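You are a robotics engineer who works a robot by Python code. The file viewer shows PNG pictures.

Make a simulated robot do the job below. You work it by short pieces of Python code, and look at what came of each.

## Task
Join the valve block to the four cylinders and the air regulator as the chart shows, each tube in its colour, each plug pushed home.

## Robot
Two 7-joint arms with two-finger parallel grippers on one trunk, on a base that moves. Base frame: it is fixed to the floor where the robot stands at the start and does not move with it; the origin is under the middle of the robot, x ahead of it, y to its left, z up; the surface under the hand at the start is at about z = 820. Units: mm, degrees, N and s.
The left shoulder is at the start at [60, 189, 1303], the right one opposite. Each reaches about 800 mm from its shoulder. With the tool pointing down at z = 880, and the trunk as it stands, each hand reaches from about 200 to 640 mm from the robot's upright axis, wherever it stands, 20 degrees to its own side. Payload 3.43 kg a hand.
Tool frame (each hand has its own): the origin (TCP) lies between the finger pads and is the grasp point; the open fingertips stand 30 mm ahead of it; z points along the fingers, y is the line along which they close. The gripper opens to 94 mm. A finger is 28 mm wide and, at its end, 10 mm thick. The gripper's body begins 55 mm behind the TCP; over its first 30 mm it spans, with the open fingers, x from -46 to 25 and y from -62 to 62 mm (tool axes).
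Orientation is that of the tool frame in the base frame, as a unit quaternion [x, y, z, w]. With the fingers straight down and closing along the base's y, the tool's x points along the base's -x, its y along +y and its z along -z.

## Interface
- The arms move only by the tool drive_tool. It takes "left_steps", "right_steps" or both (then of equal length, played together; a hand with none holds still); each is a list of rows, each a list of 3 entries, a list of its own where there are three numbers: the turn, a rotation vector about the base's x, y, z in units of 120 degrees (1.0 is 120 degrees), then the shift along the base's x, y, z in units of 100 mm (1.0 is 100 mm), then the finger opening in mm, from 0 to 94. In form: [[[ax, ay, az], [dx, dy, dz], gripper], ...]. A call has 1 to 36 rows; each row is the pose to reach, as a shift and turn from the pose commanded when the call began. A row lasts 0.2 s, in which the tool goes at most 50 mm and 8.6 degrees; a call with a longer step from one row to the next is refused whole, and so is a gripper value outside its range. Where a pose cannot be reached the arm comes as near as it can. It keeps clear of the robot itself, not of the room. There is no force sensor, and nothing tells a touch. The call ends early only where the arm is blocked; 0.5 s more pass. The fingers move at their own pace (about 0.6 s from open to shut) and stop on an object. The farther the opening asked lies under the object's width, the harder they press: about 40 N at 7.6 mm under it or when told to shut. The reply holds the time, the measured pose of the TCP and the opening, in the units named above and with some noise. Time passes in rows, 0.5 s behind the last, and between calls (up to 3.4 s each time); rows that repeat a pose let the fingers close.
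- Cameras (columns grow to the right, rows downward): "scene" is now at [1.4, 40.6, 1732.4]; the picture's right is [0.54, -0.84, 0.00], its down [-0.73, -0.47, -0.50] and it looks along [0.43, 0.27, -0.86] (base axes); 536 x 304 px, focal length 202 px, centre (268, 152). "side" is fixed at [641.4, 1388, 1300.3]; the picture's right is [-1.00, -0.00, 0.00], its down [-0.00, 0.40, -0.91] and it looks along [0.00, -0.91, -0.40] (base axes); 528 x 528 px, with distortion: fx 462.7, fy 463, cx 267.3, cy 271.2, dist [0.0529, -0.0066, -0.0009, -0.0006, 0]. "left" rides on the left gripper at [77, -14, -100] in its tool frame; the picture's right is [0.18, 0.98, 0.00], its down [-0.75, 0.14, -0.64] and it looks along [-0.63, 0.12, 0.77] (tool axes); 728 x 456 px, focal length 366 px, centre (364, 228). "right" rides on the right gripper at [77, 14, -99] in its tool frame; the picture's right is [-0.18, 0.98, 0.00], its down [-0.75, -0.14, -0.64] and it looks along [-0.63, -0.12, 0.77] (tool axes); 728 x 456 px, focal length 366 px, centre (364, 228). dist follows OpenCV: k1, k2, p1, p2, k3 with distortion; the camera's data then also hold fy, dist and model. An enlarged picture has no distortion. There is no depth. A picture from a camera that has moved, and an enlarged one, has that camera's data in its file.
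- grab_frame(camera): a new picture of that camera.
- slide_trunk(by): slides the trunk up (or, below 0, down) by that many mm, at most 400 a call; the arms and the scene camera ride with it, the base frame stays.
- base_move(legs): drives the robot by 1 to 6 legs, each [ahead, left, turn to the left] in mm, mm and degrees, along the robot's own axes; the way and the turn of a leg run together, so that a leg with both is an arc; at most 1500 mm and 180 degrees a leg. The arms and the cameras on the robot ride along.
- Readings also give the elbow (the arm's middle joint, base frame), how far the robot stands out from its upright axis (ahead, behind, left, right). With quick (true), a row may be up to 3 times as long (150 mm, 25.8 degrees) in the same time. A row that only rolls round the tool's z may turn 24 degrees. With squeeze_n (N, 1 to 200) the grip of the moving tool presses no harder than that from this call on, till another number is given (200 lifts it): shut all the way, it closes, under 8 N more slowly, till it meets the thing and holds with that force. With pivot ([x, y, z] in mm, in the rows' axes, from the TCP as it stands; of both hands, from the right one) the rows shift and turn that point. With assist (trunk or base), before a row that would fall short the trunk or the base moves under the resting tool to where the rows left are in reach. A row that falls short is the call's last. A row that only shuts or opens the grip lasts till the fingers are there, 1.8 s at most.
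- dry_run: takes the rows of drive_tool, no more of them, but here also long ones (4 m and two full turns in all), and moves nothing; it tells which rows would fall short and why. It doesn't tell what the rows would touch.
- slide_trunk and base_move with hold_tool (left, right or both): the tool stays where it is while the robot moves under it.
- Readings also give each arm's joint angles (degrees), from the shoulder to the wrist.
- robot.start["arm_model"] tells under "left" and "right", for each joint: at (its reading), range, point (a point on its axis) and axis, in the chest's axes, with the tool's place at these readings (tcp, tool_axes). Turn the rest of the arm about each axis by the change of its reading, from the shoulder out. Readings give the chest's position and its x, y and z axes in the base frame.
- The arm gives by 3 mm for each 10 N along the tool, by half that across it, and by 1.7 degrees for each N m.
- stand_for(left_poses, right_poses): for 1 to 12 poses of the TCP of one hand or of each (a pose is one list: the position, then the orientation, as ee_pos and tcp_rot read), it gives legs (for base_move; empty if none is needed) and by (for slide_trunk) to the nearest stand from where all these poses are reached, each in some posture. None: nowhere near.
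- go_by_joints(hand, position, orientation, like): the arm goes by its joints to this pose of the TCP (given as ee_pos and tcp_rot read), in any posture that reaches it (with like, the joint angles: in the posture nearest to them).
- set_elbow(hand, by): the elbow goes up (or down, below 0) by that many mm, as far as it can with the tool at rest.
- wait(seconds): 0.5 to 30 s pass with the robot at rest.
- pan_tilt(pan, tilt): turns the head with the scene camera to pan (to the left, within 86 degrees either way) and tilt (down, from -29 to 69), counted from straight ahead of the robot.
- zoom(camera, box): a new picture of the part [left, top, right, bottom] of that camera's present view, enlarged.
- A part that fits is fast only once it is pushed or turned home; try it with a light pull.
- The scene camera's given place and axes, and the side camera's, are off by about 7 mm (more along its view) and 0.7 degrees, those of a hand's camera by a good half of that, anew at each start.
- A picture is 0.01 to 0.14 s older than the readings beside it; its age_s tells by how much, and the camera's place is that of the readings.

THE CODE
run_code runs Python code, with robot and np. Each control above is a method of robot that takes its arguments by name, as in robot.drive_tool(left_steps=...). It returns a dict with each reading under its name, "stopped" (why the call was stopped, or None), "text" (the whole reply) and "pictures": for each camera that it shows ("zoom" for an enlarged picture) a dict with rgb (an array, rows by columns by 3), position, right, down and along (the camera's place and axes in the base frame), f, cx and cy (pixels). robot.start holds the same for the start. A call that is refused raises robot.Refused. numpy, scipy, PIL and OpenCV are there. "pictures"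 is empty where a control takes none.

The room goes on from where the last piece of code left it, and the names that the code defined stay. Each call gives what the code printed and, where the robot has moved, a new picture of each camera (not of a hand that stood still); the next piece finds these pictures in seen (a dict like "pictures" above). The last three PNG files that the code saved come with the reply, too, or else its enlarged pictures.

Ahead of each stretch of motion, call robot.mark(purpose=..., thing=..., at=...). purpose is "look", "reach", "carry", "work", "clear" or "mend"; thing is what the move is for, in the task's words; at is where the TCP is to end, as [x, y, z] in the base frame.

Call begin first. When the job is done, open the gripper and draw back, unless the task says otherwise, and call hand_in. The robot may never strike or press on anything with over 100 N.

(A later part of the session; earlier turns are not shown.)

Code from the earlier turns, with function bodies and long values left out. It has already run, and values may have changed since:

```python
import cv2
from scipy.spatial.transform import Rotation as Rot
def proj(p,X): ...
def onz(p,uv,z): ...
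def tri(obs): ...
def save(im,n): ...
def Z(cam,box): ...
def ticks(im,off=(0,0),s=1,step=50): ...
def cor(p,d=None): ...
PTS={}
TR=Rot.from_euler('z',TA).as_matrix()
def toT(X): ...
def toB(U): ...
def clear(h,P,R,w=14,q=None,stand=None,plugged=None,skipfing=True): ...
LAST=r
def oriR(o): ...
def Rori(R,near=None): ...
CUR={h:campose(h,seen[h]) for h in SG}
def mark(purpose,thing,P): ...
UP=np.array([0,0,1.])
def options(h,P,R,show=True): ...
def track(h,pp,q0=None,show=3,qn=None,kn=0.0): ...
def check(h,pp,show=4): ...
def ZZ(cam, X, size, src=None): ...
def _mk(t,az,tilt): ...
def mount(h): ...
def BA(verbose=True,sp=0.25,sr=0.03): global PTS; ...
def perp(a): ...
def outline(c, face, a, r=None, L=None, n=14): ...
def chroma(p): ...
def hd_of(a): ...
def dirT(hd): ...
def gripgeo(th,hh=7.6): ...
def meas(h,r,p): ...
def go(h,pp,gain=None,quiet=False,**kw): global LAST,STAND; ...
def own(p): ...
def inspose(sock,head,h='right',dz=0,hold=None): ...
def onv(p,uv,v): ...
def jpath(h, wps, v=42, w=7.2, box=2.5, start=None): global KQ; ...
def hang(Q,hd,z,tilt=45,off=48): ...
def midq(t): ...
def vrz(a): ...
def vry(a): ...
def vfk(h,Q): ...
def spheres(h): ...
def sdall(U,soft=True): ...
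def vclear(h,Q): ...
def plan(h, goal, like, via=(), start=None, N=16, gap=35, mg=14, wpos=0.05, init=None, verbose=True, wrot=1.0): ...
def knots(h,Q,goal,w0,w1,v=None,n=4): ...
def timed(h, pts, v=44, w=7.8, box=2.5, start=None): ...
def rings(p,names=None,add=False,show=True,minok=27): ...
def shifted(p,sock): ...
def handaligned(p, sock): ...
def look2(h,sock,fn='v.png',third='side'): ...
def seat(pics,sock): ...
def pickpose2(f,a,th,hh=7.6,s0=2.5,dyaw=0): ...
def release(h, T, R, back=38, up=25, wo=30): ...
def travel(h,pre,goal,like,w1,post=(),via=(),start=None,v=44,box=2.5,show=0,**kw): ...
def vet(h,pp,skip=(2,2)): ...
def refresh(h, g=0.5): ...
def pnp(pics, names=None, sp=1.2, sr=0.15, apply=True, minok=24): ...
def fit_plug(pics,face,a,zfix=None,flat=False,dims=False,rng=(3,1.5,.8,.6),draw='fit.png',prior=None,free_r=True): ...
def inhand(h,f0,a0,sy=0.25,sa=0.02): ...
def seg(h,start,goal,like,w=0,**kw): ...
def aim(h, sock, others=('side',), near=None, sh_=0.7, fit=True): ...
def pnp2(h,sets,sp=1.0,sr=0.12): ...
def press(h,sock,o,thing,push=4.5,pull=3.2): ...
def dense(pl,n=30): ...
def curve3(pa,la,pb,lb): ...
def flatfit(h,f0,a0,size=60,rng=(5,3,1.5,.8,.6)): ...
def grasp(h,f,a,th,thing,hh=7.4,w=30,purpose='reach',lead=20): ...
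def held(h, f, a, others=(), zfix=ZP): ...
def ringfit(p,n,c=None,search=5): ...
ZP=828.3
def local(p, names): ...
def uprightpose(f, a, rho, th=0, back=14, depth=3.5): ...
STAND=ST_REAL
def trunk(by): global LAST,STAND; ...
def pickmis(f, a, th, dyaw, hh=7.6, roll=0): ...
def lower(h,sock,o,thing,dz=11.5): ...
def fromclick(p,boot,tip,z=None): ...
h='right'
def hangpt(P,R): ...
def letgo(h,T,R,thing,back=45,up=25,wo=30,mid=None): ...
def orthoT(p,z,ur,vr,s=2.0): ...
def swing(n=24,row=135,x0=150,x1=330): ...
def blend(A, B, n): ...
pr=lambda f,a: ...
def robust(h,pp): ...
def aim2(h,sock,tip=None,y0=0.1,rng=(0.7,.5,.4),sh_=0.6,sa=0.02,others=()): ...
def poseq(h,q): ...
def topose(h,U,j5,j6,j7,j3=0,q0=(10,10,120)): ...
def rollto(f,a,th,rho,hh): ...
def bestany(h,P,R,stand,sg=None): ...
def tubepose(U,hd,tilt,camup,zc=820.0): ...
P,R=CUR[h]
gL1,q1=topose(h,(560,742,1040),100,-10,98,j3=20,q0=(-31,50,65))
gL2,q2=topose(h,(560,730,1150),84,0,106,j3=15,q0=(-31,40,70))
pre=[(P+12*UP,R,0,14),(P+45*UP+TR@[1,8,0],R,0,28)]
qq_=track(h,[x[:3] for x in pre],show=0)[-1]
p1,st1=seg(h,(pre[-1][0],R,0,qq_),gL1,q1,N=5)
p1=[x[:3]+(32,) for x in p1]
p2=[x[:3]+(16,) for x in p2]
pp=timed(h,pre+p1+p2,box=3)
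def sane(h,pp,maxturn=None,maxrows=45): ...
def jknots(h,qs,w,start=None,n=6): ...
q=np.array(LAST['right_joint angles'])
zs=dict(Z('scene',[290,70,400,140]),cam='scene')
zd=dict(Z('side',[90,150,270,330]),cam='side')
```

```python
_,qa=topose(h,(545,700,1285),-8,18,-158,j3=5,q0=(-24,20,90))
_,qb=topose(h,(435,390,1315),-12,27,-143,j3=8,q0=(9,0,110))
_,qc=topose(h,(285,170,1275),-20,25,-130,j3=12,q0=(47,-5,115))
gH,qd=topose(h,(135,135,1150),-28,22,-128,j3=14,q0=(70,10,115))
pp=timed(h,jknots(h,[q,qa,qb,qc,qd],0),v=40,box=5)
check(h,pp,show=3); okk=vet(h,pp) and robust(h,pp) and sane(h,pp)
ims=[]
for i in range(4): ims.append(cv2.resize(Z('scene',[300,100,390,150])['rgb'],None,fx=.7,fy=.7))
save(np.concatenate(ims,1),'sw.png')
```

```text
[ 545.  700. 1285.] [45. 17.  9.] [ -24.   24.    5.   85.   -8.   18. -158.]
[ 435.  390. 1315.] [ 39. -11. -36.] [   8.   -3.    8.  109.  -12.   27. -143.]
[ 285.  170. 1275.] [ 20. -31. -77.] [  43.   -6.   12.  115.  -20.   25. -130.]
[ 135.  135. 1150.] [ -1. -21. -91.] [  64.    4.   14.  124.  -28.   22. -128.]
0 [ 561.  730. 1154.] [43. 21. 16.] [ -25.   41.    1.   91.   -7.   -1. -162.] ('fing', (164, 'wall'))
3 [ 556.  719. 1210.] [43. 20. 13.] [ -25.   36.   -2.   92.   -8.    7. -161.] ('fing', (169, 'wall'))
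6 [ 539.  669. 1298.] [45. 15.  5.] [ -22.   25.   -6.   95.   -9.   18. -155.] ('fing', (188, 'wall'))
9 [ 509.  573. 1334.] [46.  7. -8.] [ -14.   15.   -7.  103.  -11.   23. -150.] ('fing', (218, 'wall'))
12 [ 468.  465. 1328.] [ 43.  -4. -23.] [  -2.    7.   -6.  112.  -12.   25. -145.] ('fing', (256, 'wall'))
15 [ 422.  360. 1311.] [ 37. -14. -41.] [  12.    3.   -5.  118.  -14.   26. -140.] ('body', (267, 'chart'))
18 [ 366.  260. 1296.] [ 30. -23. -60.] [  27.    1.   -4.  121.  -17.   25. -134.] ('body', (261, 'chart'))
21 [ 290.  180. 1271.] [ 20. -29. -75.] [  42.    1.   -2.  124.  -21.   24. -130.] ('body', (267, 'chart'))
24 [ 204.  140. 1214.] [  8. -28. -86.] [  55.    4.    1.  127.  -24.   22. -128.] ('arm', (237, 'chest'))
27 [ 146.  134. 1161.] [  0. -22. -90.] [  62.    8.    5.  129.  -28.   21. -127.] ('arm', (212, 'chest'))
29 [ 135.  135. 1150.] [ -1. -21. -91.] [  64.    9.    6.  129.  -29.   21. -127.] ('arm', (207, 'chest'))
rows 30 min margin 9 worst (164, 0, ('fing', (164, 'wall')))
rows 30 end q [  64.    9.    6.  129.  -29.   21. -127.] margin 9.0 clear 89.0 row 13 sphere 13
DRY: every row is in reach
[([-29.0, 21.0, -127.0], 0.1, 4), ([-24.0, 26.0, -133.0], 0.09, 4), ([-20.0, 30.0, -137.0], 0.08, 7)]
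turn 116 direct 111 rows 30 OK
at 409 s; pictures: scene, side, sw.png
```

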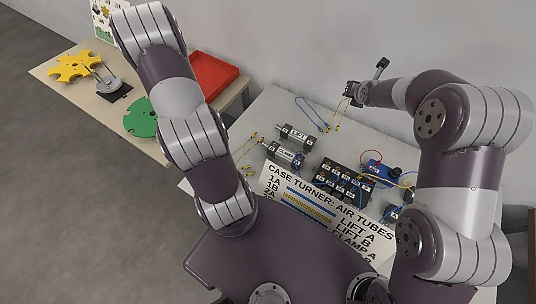

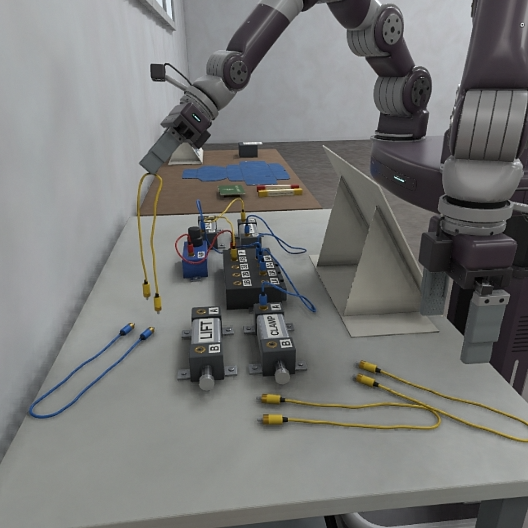

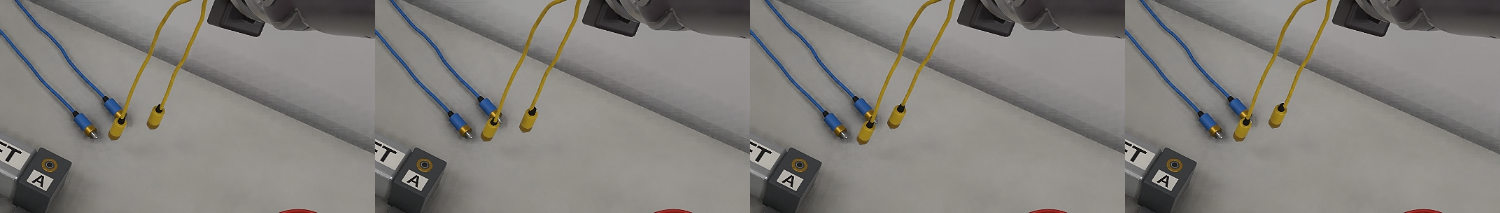

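```python
_,qb=topose(h,(435,390,1315),-12,27,-138,j3=8,q0=(9,0,110))
_,qc=topose(h,(290,170,1275),-20,25,-120,j3=12,q0=(47,-5,115))
gH,qd=topose(h,(170,115,1150),-28,22,-110,j3=14,q0=(70,10,115))
pp=timed(h,jknots(h,[q,qa,qb,qc,qd],0),v=40,box=5)
if vet(h,pp) and robust(h,pp) and sane(h,pp):
    mark('carry','far yellow tube, fetched to where its plugs can be gripped',gH[0]); r=go(h,pp,gain=0.8)
```

```text
[ 435.  390. 1315.] [ 39. -11. -41.] [   8.   -3.    8.  109.  -12.   27. -138.]
[ 290.  170. 1275.] [ 20. -30. -87.] [  43.   -6.   12.  114.  -20.   25. -120.]
[ 170.  115. 1150.] [   1.  -22. -106.] [  60.    8.   14.  118.  -28.   22. -110.]
rows 29 end q [  60.   13.    6.  123.  -29.   21. -109.] margin 9.0 clear 88.0 row 12 sphere 13
DRY: every row is in reach
[([-29.0, 21.0, -109.0], 0.1, 4), ([-24.0, 26.0, -115.0], 0.09, 4), ([-20.0, 31.0, -119.0], 0.08, 7)]
turn 125 direct 122 rows 29 OK
t 419.5 at [ 169.7  115.3 1150.7] err [-0.4  0.4  0.8] [-0.06, 0.07, 0.18] grip 1.1 q [  60.    8.   14.  119.  -29.   22. -109.] chest z 1236.2 []
at 420 s; pictures: scene, right, side
```

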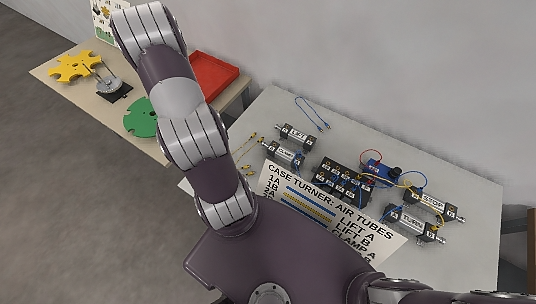

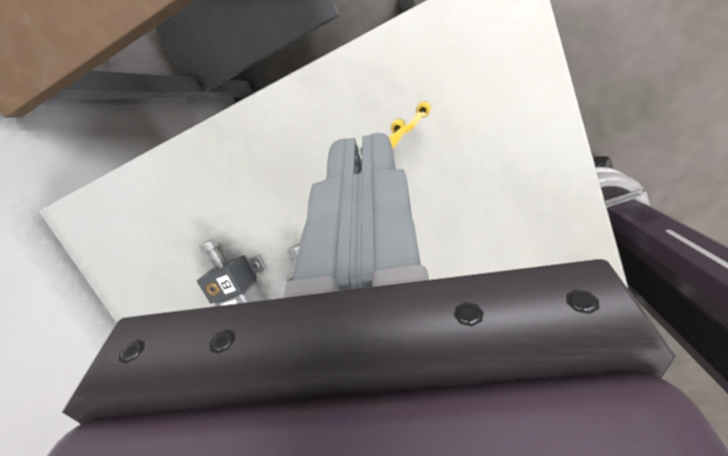

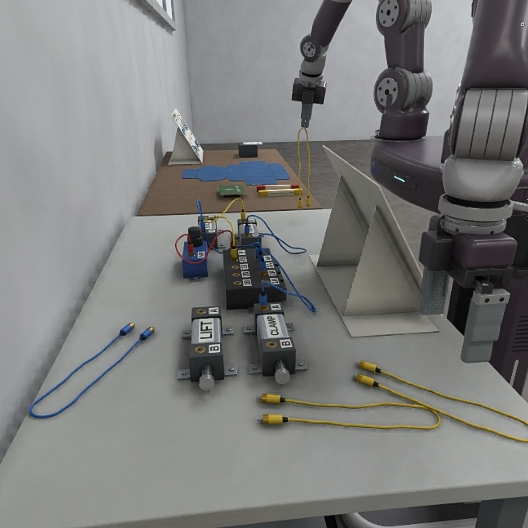

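```python
zd=dict(Z('side',[260,100,380,220]),cam='side'); save(ticks(zd['rgb']),'d1.png')
p=own(dict(robot.grab_frame(camera=h)['pictures'][h],cam=h)); save(ticks(p['rgb']),'r1.png')
```

```text
at 424 s; pictures: d1.png, r1.png
```

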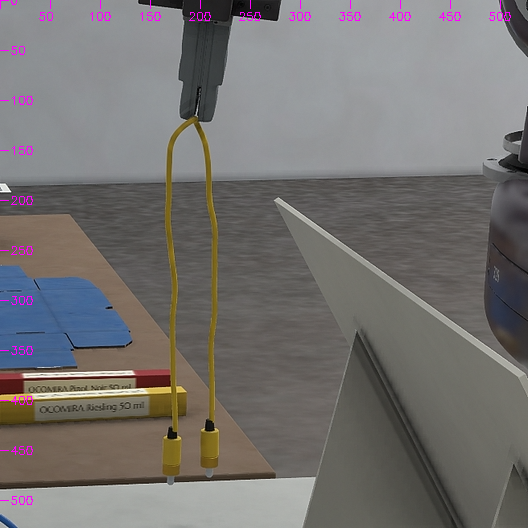

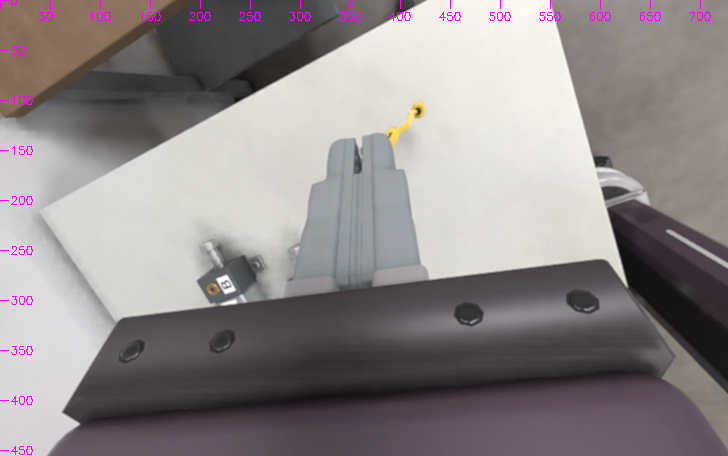

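```python
X1=tri([(cor(zd),(172,455)),(cor(p),(392,133))]); X2=tri([(cor(zd),(210,448)),(cor(p),(418,110))])
print(toT(X1[0]),X1[1],toT(X2[0]),X2[1],hd_of(X2[0]-X1[0]),np.linalg.norm(X2[0]-X1[0]))
print(toT(onv(cor(zd),(171,485),toT(X1[0])[1])) if True else '')
```

```text
[185.4 107.7 875.5] [3.3, 3.3] [153.1  96.9 876.5] [2.3, 2.3] -161.5724335052901 34.072649551243494
[-145.4  374.9  847.6]
at 424 s; pictures: none, as the robot has not moved
```

```python
P,R=CUR[h]; C=(X1[0]+X2[0])/2; C[2]=821; d=dirT(66); cg=np.array([-13,0,29]); G0=P+R@cg; print((G0-C)@TR)
o0_=Rori(R); o1_=np.array([6,-14,-108]); pts=[]
for ph,rr in [(0,268),(6,262),(14,263),(24,266),(34,269),(44,272),(54,275),(64,278),(74,282),(84,285)]:
    u=ph/84; Rk=oriR(o0_+(o1_-o0_)*u); G=C+rr*(np.sin(np.radians(ph))*d+np.cos(np.radians(ph))*UP)+((G0-C)*[1,1,0])*(1-u)
    pts.append((G-Rk@cg,Rk,0,16 if ph<10 else 38))
pp=timed(h,pts,box=2.5); check(h,pp,show=2)
if vet(h,pp) and robust(h,pp) and sane(h,pp):
    mark('carry','far yellow tube, laid down where its plugs can be gripped',pp[-1][0]); r=go(h,pp,gain=0.8)
```

```text
[  4.4  13.6 298.1]
0 [ 170.  115. 1147.] [   1.  -22. -106.] [  60.    8.   14.  119.  -29.   21. -109.] ('arm', (227, 'chest'))
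2 [ 171.  118. 1126.] [   1.  -22. -106.] [  60.    9.   18.  118.  -35.   18. -102.] ('arm', (217, 'chest'))
4 [ 184.  147. 1112.] [   1.  -21. -106.] [ 55.   6.  23. 120. -42.  17. -91.] ('arm', (192, 'chest'))
6 [ 210.  205. 1095.] [   2.  -20. -106.] [ 45.   0.  32. 121. -48.  17. -73.] ('arm', (150, 'chest'))
8 [ 236.  263. 1059.] [   3.  -18. -107.] [ 33.  -5.  46. 116. -56.  17. -53.] ('body', (98, 'chart'))
10 [ 256.  309. 1007.] [   4.  -17. -107.] [ 23.  -7.  65. 104. -63.  16. -35.] ('body', (60, 'chart'))
12 [270. 340. 943.] [   5.  -15. -108.] [ 16.  -5.  83.  87. -68.  14. -22.] ('arm', (28, 'chart'))
14 [277. 355. 889.] [   6.  -14. -108.] [ 14.   1.  95.  70. -73.  13. -14.] ('arm', (15, 'chart'))
15 [277. 356. 881.] [   6.  -14. -108.] [ 13.   3.  95.  69. -75.  13. -11.] ('arm', (17, 'chart'))
rows 16 min margin 0 worst (15, 14, ('arm', (15, 'chart')))
rows 16 end q [ 13.   3.  95.  69. -75.  13. -11.] margin 0.0 clear 26.0 row 13 sphere 3
DRY: every row is in reach
[([-75.0, 13.0, -11.0], 0.86, 10), ([-82.0, 12.0, -4.0], 0.86, 10), ([-76.0, 13.0, -11.0], 0.92, 10)]
turn 10 direct 10 rows 16 OK
t 431.8 at [276.9 355.4 880.2] err [-0.6 -1.  -1.4] [0.05, 0.19, -0.13] grip 1.0 q [ 13.   6.  91.  72. -83.  12.  -3.] chest z 1234.2 []
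at 432 s; pictures: scene, right, side
```

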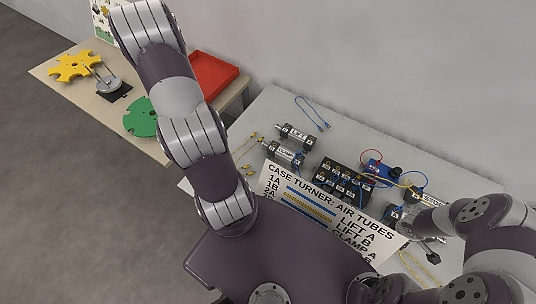

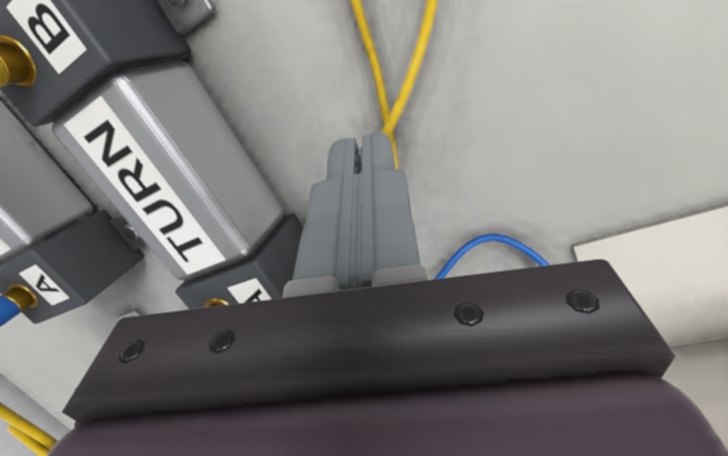

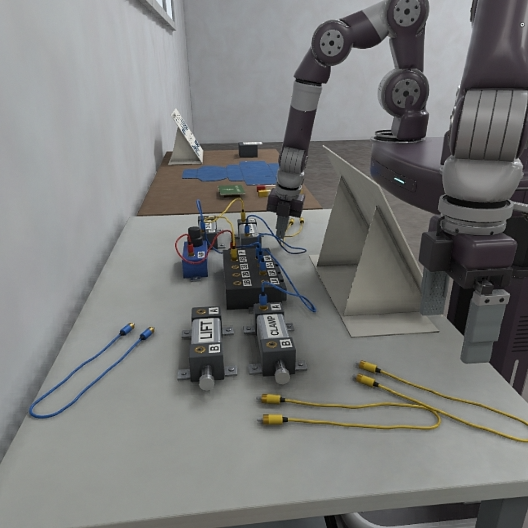

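```python
zd=local(dict(Z('side',[266,205,316,255]),cam='side'),[]); save(ticks(cv2.resize(zd['rgb'],None,fx=2,fy=2,interpolation=cv2.INTER_CUBIC),s=2,step=25),'d1.png')
zs=dict(Z('scene',[390,235,490,292]),cam='scene'); save(ticks(cv2.resize(zs['rgb'],None,fx=2,fy=2,interpolation=cv2.INTER_CUBIC),s=2),'s1.png')
```

```text
at 432 s; pictures: d1.png, s1.png
```

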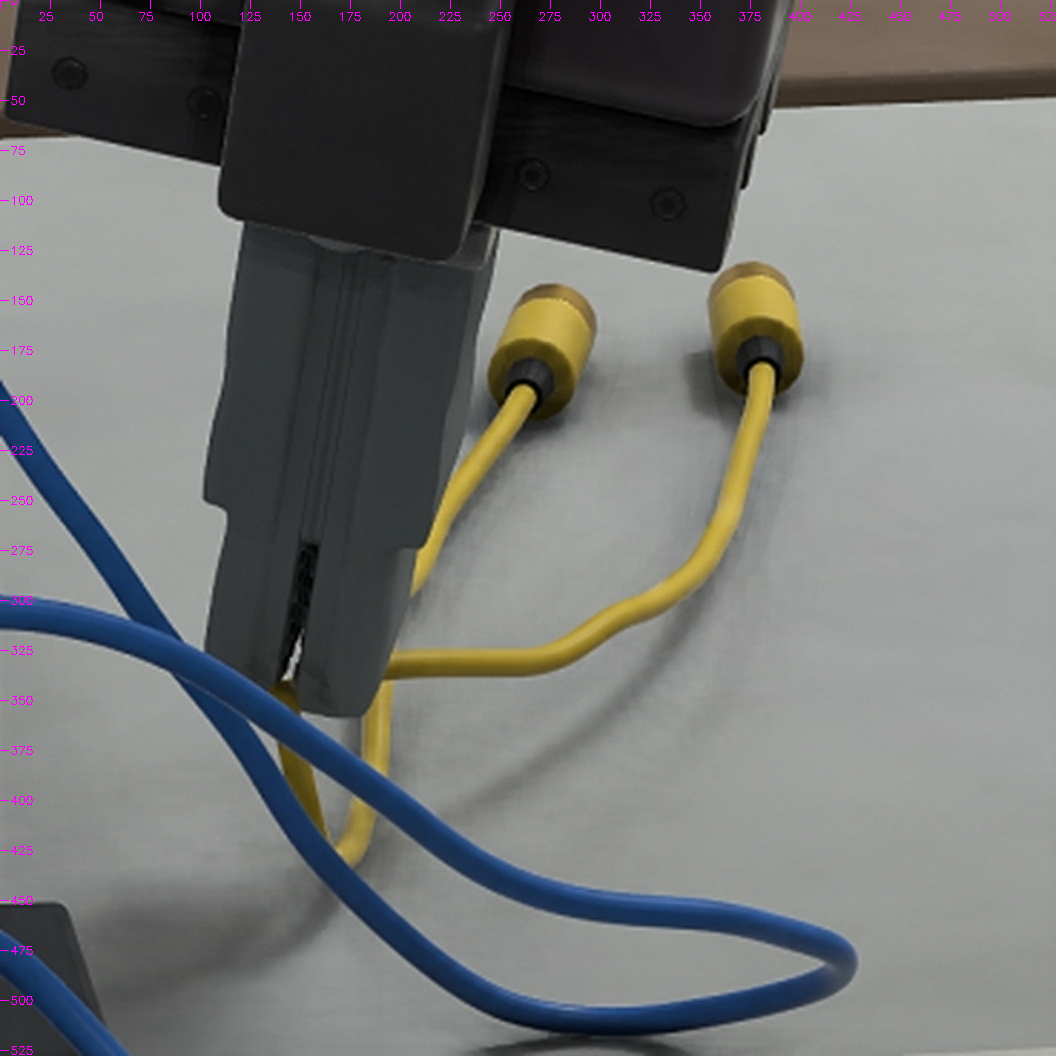

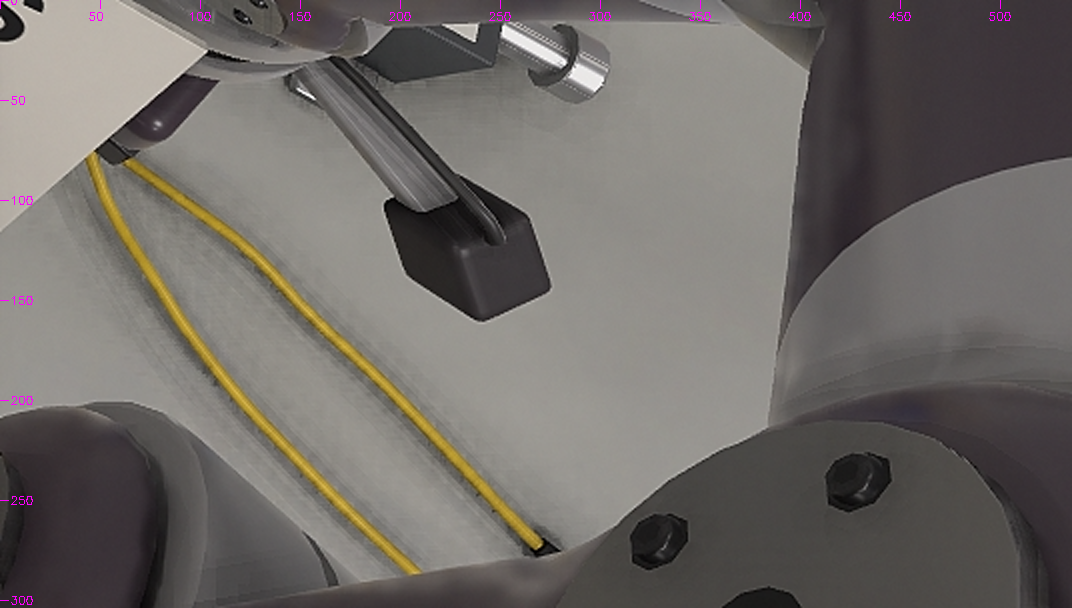

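```python
P,R=CUR[h]
B_=(P+40*UP-22*d,R,26)
pp=[(P,R,26)]+timed(h,[(P+14*UP,R,26,16),B_+(26,)],box=1.5,start=(P,R,26))
mark('clear','far yellow tube, laid down',B_[0]); r=go(h,pp,gain=0.3)
```

```text
t 433.6 at [267.8 335.1 920.4] err [-0.5 -0.6  0.5] [0.01, -0.07, -0.07] grip 26.1 q [ 18.   1.  83.  86. -86.  11.  -5.] chest z 1235.8 []
at 434 s; pictures: scene, right, side
```

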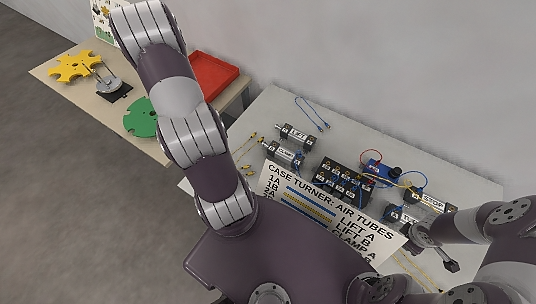

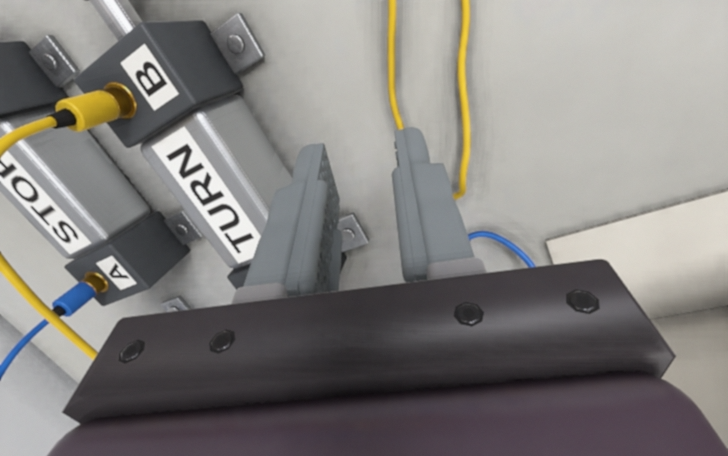

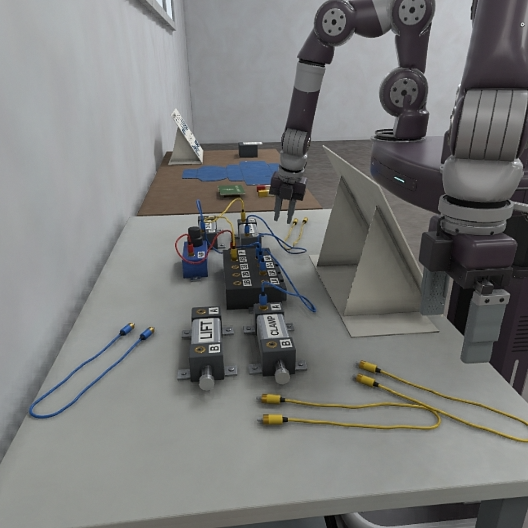

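```python
zd=dict(Z('side',[266,205,316,255]),cam='side'); save(ticks(cv2.resize(zd['rgb'],None,fx=2,fy=2,interpolation=cv2.INTER_CUBIC),s=2,step=25),'d1.png')
res_=[]
for bt,hd in (((264,196),-106),((381,186),-98)):
    A=dirT(hd); f0=onz(cor(zd),bt,ZP)+36*A
    f,a,b,qq=fit_plug([zd],f0,A,zfix=ZP,flat=True,rng=(3,2,1.2),draw=None); print(toT(f0),toT(f),hd_of(a),b,qq); res_.append((f,a))
```

```text
[208.5 135.2 828.3] [208.2 135.3 828.3] -106.916536954208 [np.float64(-0.0)] (14, 0.67)
[175.9 129.2 828.3] [176.4 134.2 828.3] -107.64028884133081 [np.float64(0.0)] (11, 0.51)
at 434 s; pictures: d1.png
```

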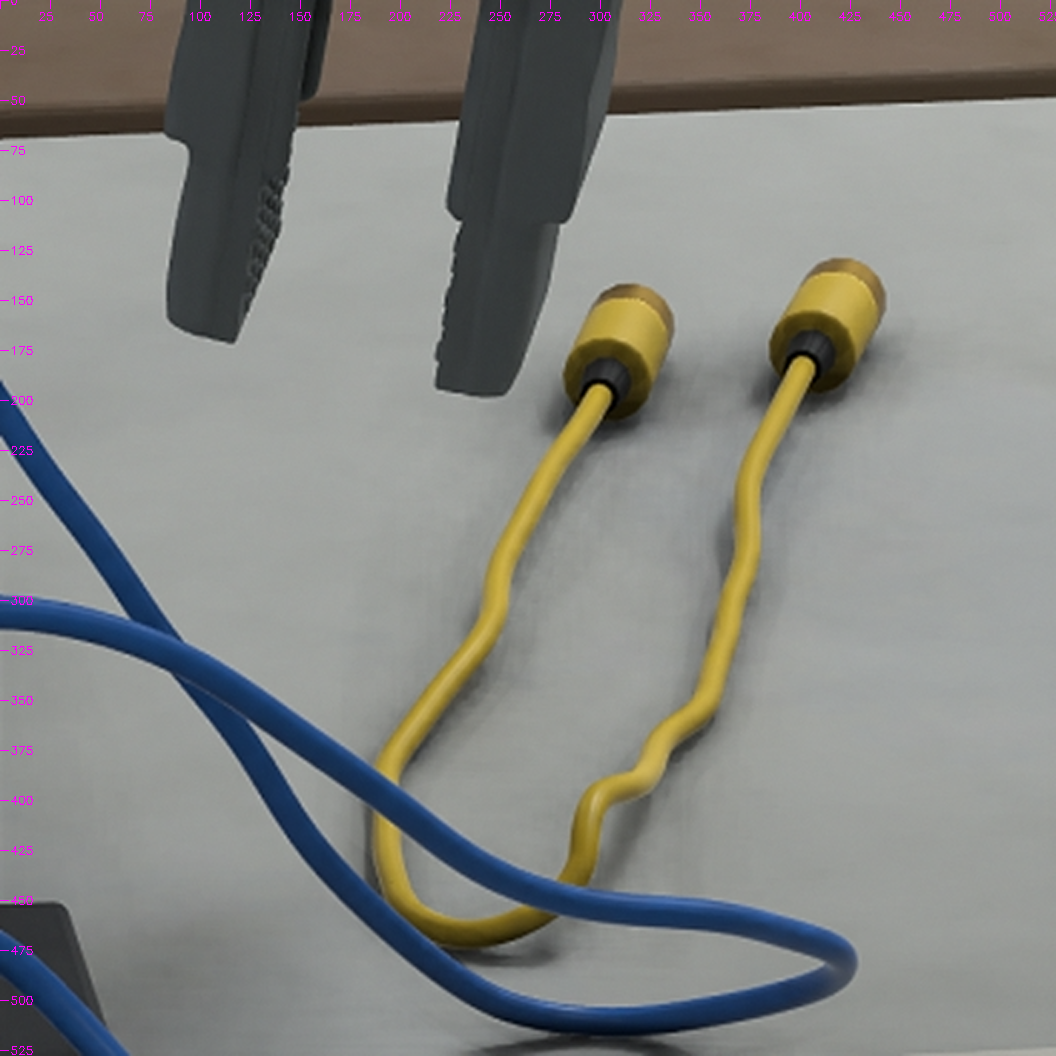

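```python
res_=[]
for bt,hd in (((300,196),-107),((401,181),-108)):
    A=dirT(hd); f0=onz(cor(zd),bt,ZP)+36*A
    f,a,b,qq=fit_plug([zd],f0,A,zfix=ZP,flat=True,rng=(3,2,1.2),draw=None); print(toT(f0),toT(f),hd_of(a),b,qq); res_.append((f,a))
(F1,A1),(F1o,A1o)=res_
def minclear(h,pp,skip=(1,3)):
    qs=track(h,pp,show=0); w=min((clear(h,x[0],x[1],max(x[2],14),q,STAND)['arm'],i) for i,(x,q) in enumerate(zip(pp,qs))); print('arm room',w); return w[0][0]
Pp,Rp,hold=pickpose2(F1,A1,44,7.9); hov=(Pp+34*UP,Rp)
pp=travel(h,[],(hov[0]+22*UP,Rp),[36,25,72,75,-110,42,-5],22,post=[(hov[0],Rp,22,22)],N=10,gap=45,show=1)
for hd in (30,45,60,72): print(hd); options(h,*inspose('STOPB',hd,dz=-4,hold=hold))
if vet(h,pp) and robust(h,pp) and sane(h,pp):
    mark('reach','yellow tube plug for STOP B',hov[0]); r=go(h,pp,gain=0.8)
```

```text
[196.9 136.8 828.3] [197.  138.3 828.3] -107.37593001389605 [np.float64(-0.23)] (40, 0.33)
[162.7 126.5 828.3] [161.5 129.7 828.3] -110.70547497885799 [np.float64(-0.22)] (40, 0.29)
plan cost 32 end q [ 33.  23.  79.  70. -96.  42. -13.] margin 13.0 clear 44.0
[[268. 335. 920.  18.   1.  83.  85. -85.  11.  -6.]
 [265. 294. 918.  22.   6.  80.  82. -87.  17.  -8.]
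 [247. 264. 912.  25.  10.  80.  80. -89.  23.  -9.]
 [233. 233. 909.  28.  14.  79.  77. -92.  30. -10.]
 [220. 201. 908.  30.  18.  79.  74. -94.  36. -11.]
 [207. 171. 908.  33.  23.  79.  70. -96.  42. -13.]]
30
   (1, 1, -1) [  46.   80.   -1.   71.   75.   46. -138.] psi 150 m 9 (0, 'stop')
   (-1, -1, 1) [  46.   69.   25.   52. -109.  -47.   47.] psi 146 m 50 (0, 'stop')
45
   (-1, -1, 1) [  46.   81.   16.   37. -125.  -62.   55.] psi 134 m 35 (0, 'stop')
60
72
rows 8 end q [ 33.  27.  81.  64. -97.  42. -12.] margin 13.0 clear 46.0 row 5 sphere 0
DRY: every row is in reach
[([-97.0, 42.0, -12.0], 1.02, 7), ([-106.0, 44.0, 1.0], 1.02, 7), ([-102.0, 43.0, -5.0], 1.02, 7)]
turn 34 direct 34 rows 8 OK
t 435.5 at [207.9 170.3 885.5] err [ 1.  -0.3 -0.7] [-0.04, 0.02, -0.08] grip 23.0 q [ 33.  27.  81.  64. -97.  42. -12.] chest z 1235.8 []
at 435 s; pictures: scene, right, side
```

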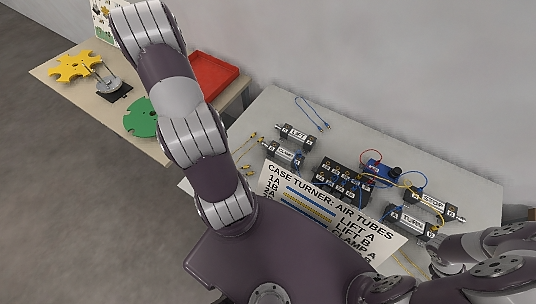

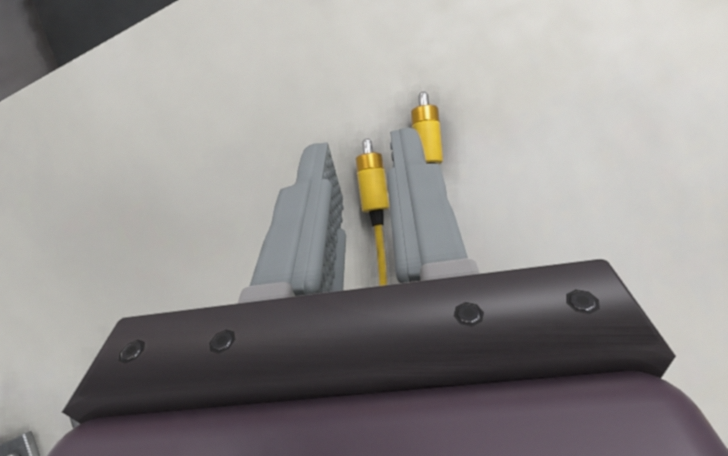

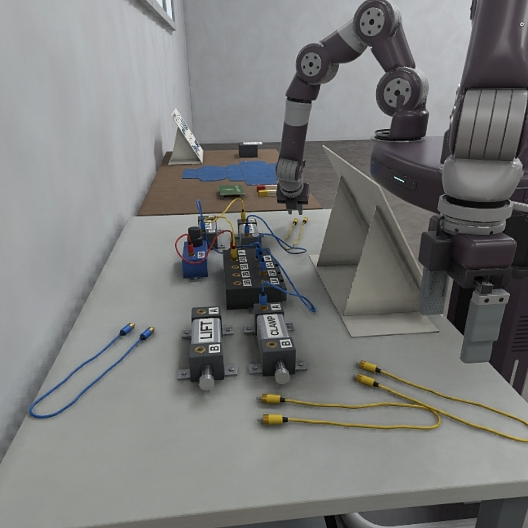

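```python
p=own(dict(refresh(h),cam=h))
f,a=flatfit(h,F1,A1)
if abs(hd_of(a)+107)<8 and np.linalg.norm(f-F1)<8:
    r=grasp(h,f,a,44,'yellow tube plug for STOP B',hh=7.9,w=22)
```

```text
settled [ 0.1  0.  -0.6]
plug [198.3 136.7 828.3] -107.4 [np.float64(-0.14)] (40, 0.83)
{'fing': (94, 'turn2foot'), 'body': (41, 'table'), 'cam': (155, 'table'), 'wrist': (83, 'table')}
DRY: every row is in reach
t 437.1 at [207.8 169.1 851.9] err [-1.6  0.4 -0.3] [-0.1, 0.04, -0.03] grip 12.3 q [ 33.  36.  80.  57. -98.  43. -10.] chest z 1235.8 []
C0 z 820.3
at 437 s; pictures: scene, right, side, fit.png
```

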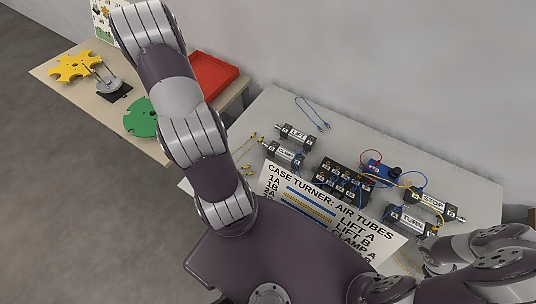

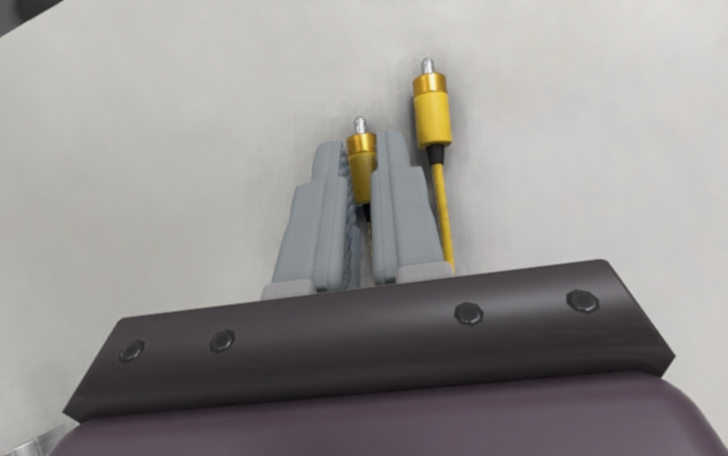

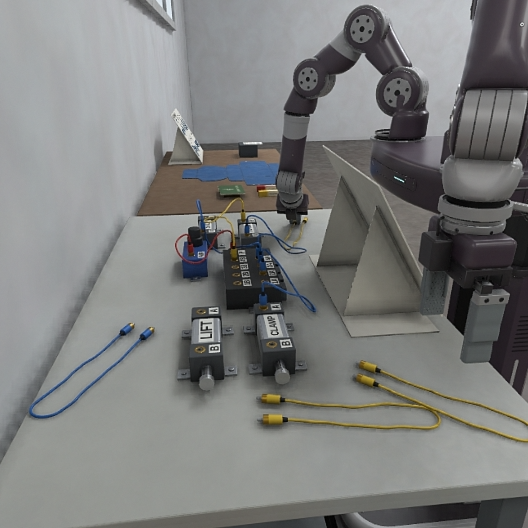

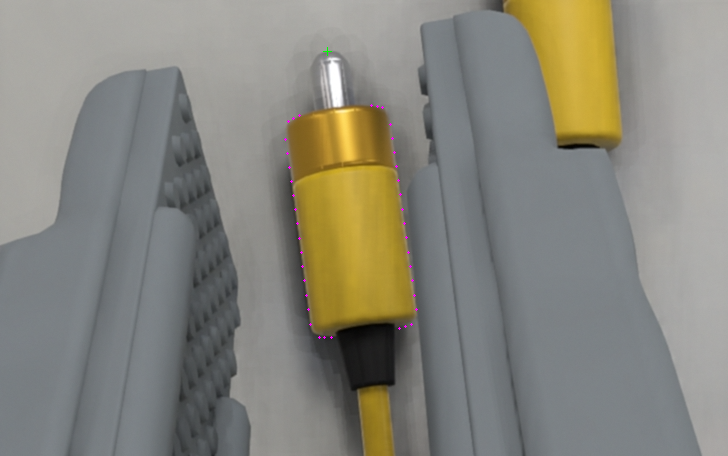

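```python
held(h,f,a)
P,R=CUR[h]
pre=[(P+12*UP,R,0,22),(P+50*UP-6*a,R,0,35)]
q=track(h,[x[:3] for x in pre],show=0)[-1]
gi=inspose('STOPB',42,dz=22); gpre=(gi[0]+25*UP+TR@[-8,-6,0],gi[1]); options(h,*gi)
pB,stB=seg(h,(pre[-1][0],R,0,q),gpre,[47,70,18,52,-122,-56,50],via=[toB((280,160,985)),toB((390,150,995))],wpos=0.15,N=14)
pp=timed(h,pre+pB+[(gi[0],gi[1],0,15)],v=38,box=3)
check(h,pp,show=3); okk=vet(h,pp) and robust(h,pp) and sane(h,pp)
```

```text
in tool [7.54, 0.02, 41.31] [0.719, -0.004, 0.695] planned [7.79, 0.0, 40.55] [np.float64(-0.17)] (22, 0.87)
   (-1, -1, 1) [  46.   74.   14.   49. -122.  -58.   52.] psi 138 m 40 (26, 'stop')
plan cost 237 end q [  48.   69.   16.   52. -123.  -59.   52.] margin 19.0 clear 58.0
0 [208. 169. 856.] [ -13.  -42. -107.] [ 33.  35.  80.  58. -98.  43. -10.] ('body', (45, 'table'))
3 [223. 171. 912.] [  -9.  -38. -110.] [ 35.  19.  80.  69. -96.  36. -12.] ('arm', (90, 'chart'))
6 [267. 161. 960.] [   5.  -26. -118.] [ 42.   9.  73.  77. -91.  16. -15.] ('fing', (107, 'turnrod'))
9 [325. 156. 987.] [  19.  -11. -125.] [ 47.  30.  31.  98. -82.  -6. -19.] ('fing', (95, 'pTURNB'))
12 [394. 155. 987.] [  29.    6. -131.] [  49.   60.   -9.  102. -114.  -28.   22.] ('fing', (86, 'pTURNB'))
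15 [456. 174. 958.] [  33.   26. -137.] [  48.   77.  -13.   79. -121.  -51.   44.] ('fing', (56, 'stop'))
18 [479. 186. 929.] [  34.   31. -138.] [  47.   87.  -14.   68. -121.  -57.   50.] ('fing', (28, 'stop'))
19 [479. 187. 927.] [  34.   31. -138.] [  46.   87.  -14.   67. -120.  -57.   50.] ('fing', (26, 'stop'))
rows 20 min margin 12 worst (26, 19, ('fing', (26, 'stop')))
rows 20 end q [  46.   87.  -14.   67. -120.  -57.   50.] margin 12.0 clear 34.0 row 17 sphere 0
DRY: every row is in reach
[([-120.0, -57.0, 50.0], 0.89, 17), ([-122.0, -58.0, 53.0], 0.84, 8), ([-125.0, -62.0, 59.0], 0.89, 12)]
turn 100 direct 94 rows 20 OK
at 437 s; pictures: scene, side, fit.png
```

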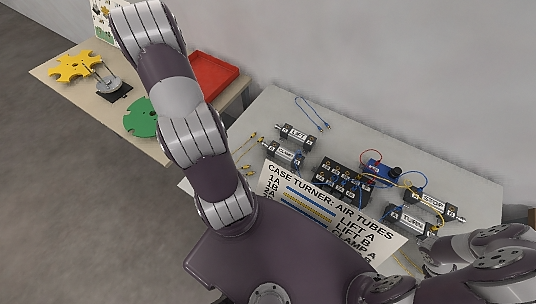

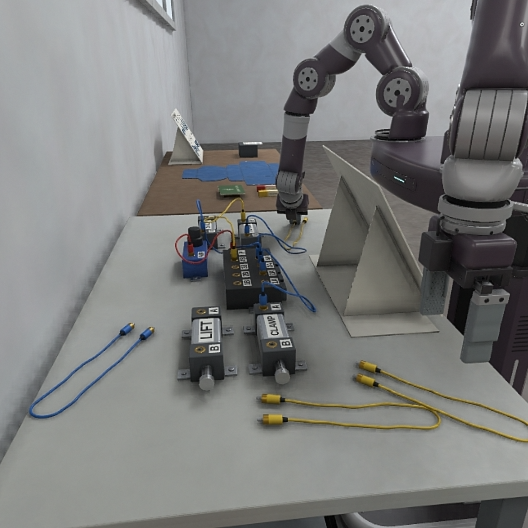

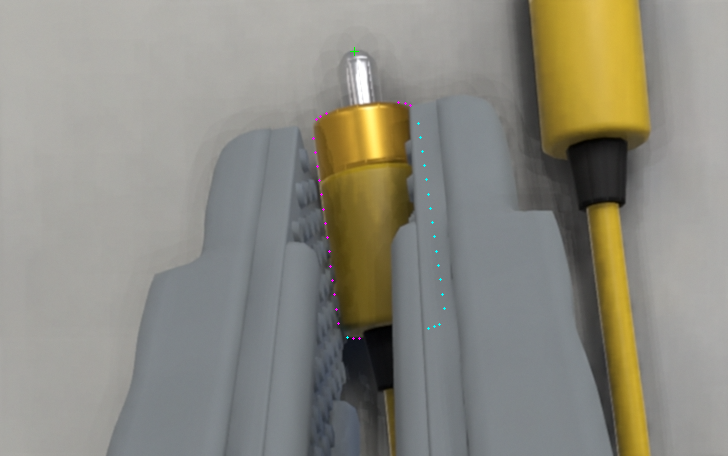

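```python
if okk:
    mark('carry','yellow tube plug to STOP B',gi[0]); r=go(h,pp,gain=0.8)
```

```text
t 441.6 at [480.1 187.4 927.1] err [0.9 1.  0.2] [-0.08, -0.22, 0.08] grip 12.5 q [  46.   84.   -8.   65. -120.  -56.   49.] chest z 1236.4 []
at 442 s; pictures: scene, right, side
```

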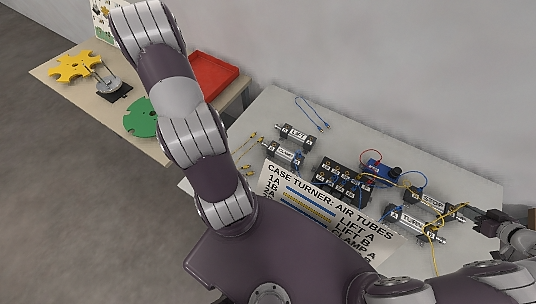

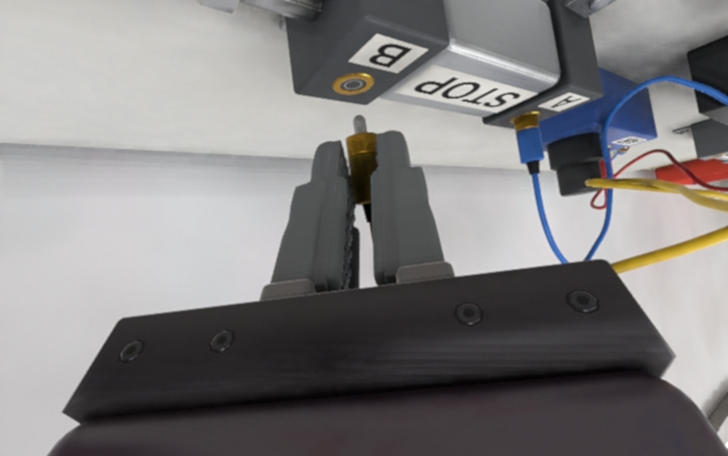

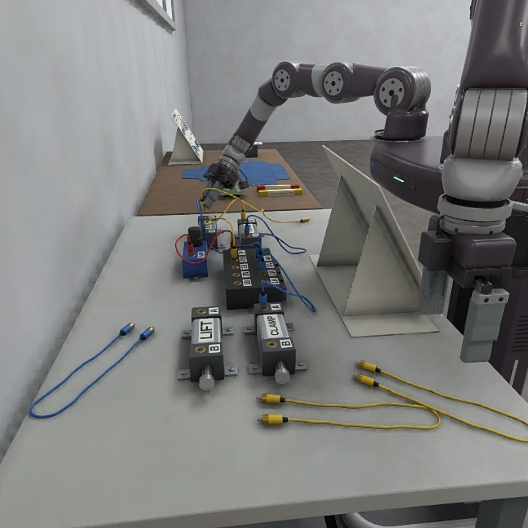

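```python
refresh(h)
o,a,o0=aim(h,'STOPB',others=(),near=[])
def sidelook(sock,fn='d1.png',cam='side',k=8,half=48,dz=20):
    zq=ZZ(cam,PTS[sock]+18*UP,60); c=cor(zq); H_,W_=zq['rgb'].shape[:2]
    x0,y0=np.round(proj(c,PTS[sock]+dz*UP)).astype(int)-half; x0=int(np.clip(x0,0,W_-2*half)); y0=int(np.clip(y0,0,H_-2*half))
    im=cv2.resize(zq['rgb'][y0:y0+2*half,x0:x0+2*half],None,fx=k,fy=k,interpolation=cv2.INTER_CUBIC); mk=[]
    for z in (0,12,22,36,50):
        uv=(proj(c,PTS[sock]+z*UP)-[x0,y0]+0.5)*k; cv2.drawMarker(im,tuple(uv.round().astype(int).tolist()),(255,0,255),0,10,1); mk.append(uv.round().tolist())
    print('marks',mk,'per mm u',((proj(c,PTS[sock]+TR@[1,0,0])-proj(c,PTS[sock]))*k).round(1),'v',((proj(c,PTS[sock]+TR@[0,1,0])-proj(c,PTS[sock]))*k).round(1))
    save(ticks(im),fn)
sidelook('STOPB',half=56,k=7)
zs=dict(Z('scene',[380,180,510,290]),cam='scene'); save(ticks(cv2.resize(zs['rgb'],None,fx=2,fy=2,interpolation=cv2.INTER_CUBIC),s=2),'s1.png')
```

```text
settled [0.  0.9 0.4]
pnp ['STOPB'] shift [0.07, 0.6, 0.88] turn [0.01, -0.0, 0.0] res 0.1 scales [np.float64(1.013)]
pnp [('STOPB', 1.013)] shift [0.06, 0.61, 0.9] turn [0.01, -0.0, 0.0] res 0.1
prior [0.91, 1.44, 23.13] axis [0.003, -0.001, -1.0]
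fit   [1.19, 1.58, 22.87] axis [-0.004, -0.012, -1.0] [np.float64(-0.14)] (18, 0.43) in tool [7.51, -0.06, 41.71] [0.728, -0.004, 0.686]
marks [[415.0, 658.0], [405.0, 500.0], [397.0, 368.0], [385.0, 181.0], [373.0, -7.0]] per mm u [-13.7   0.5] v [-0.1  4.1]
at 442 s; pictures: fit.png, d1.png, s1.png
```

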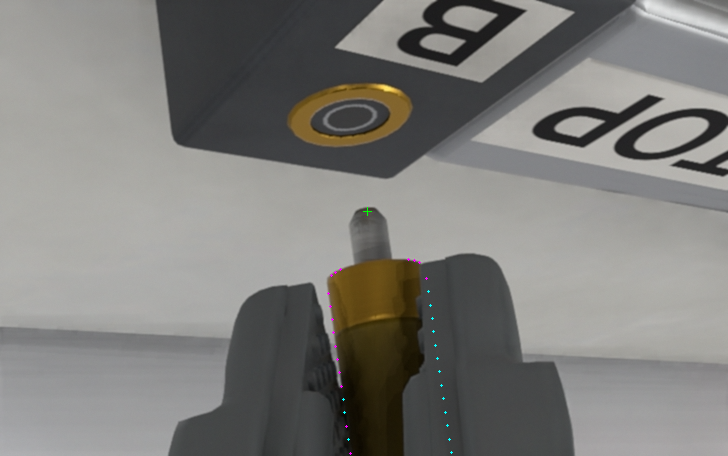

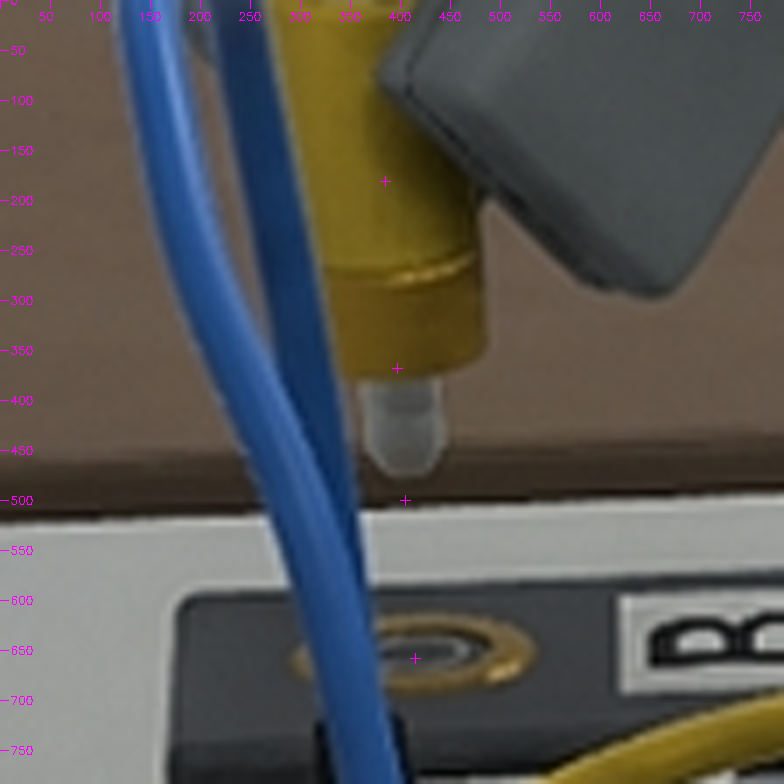

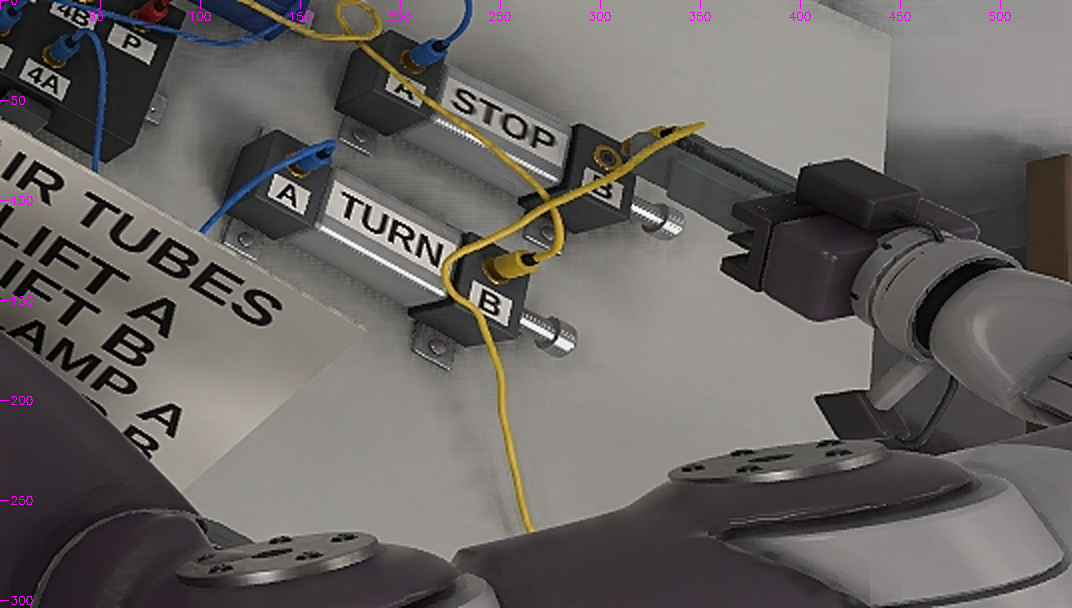

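```python
o=TR@np.array([0.4,0.9,22.9])
T,Rr,ok=press(h,'STOPB',o,'yellow tube plug',pull=2.6); print(ok)
```

```text
t 443.3 at [479.8 187.1 900.6] err [-0.2 -1.   2.6] [0.36, -0.58, 0.07] grip 12.5 q [  46.   89.   -8.   60. -120.  -57.   49.] chest z 1234.8 []
pressed: hand is [-0.2 -1.  -1.9] from the seat
t 444.4 at [479.8 187.1 907.7] err [ 0.4 -0.1 -3. ] [-0.03, 0.25, -0.03] grip 12.5 q [  46.   87.   -8.   61. -120.  -56.   49.] chest z 1235.0 []
True
at 444 s; pictures: scene, right, side
```

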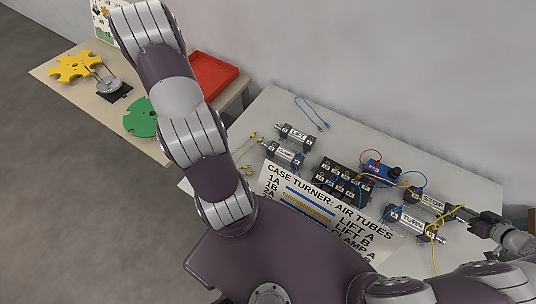

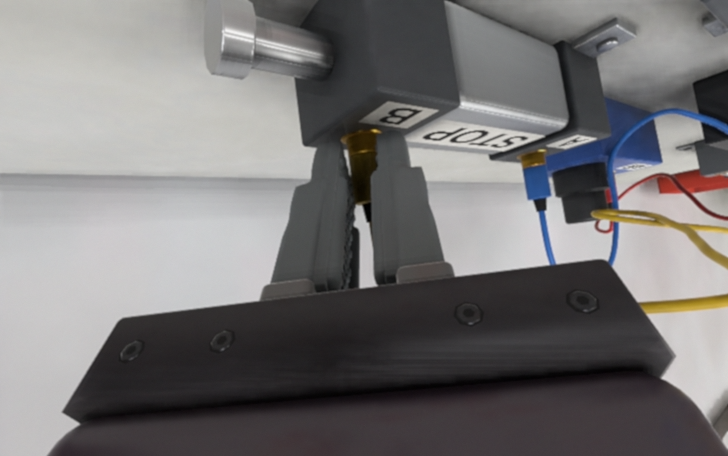

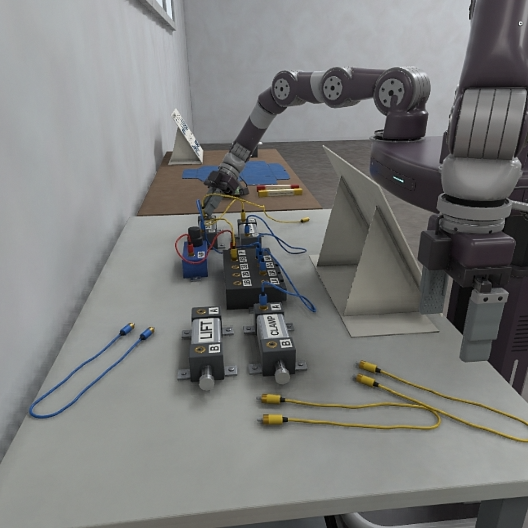

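```python
look2(h,'STOPB')
zd=dict(Z('side',[278,198,322,242]),cam='side'); save(ticks(zd['rgb'],step=25),'d1.png')
zw=dict(Z('side',[180,160,320,300]),cam='side'); save(cv2.resize(zw['rgb'],None,fx=1.7,fy=1.7,interpolation=cv2.INTER_CUBIC),'d2.png')
```

```text
at 444 s; pictures: v.png, d1.png, d2.png
```

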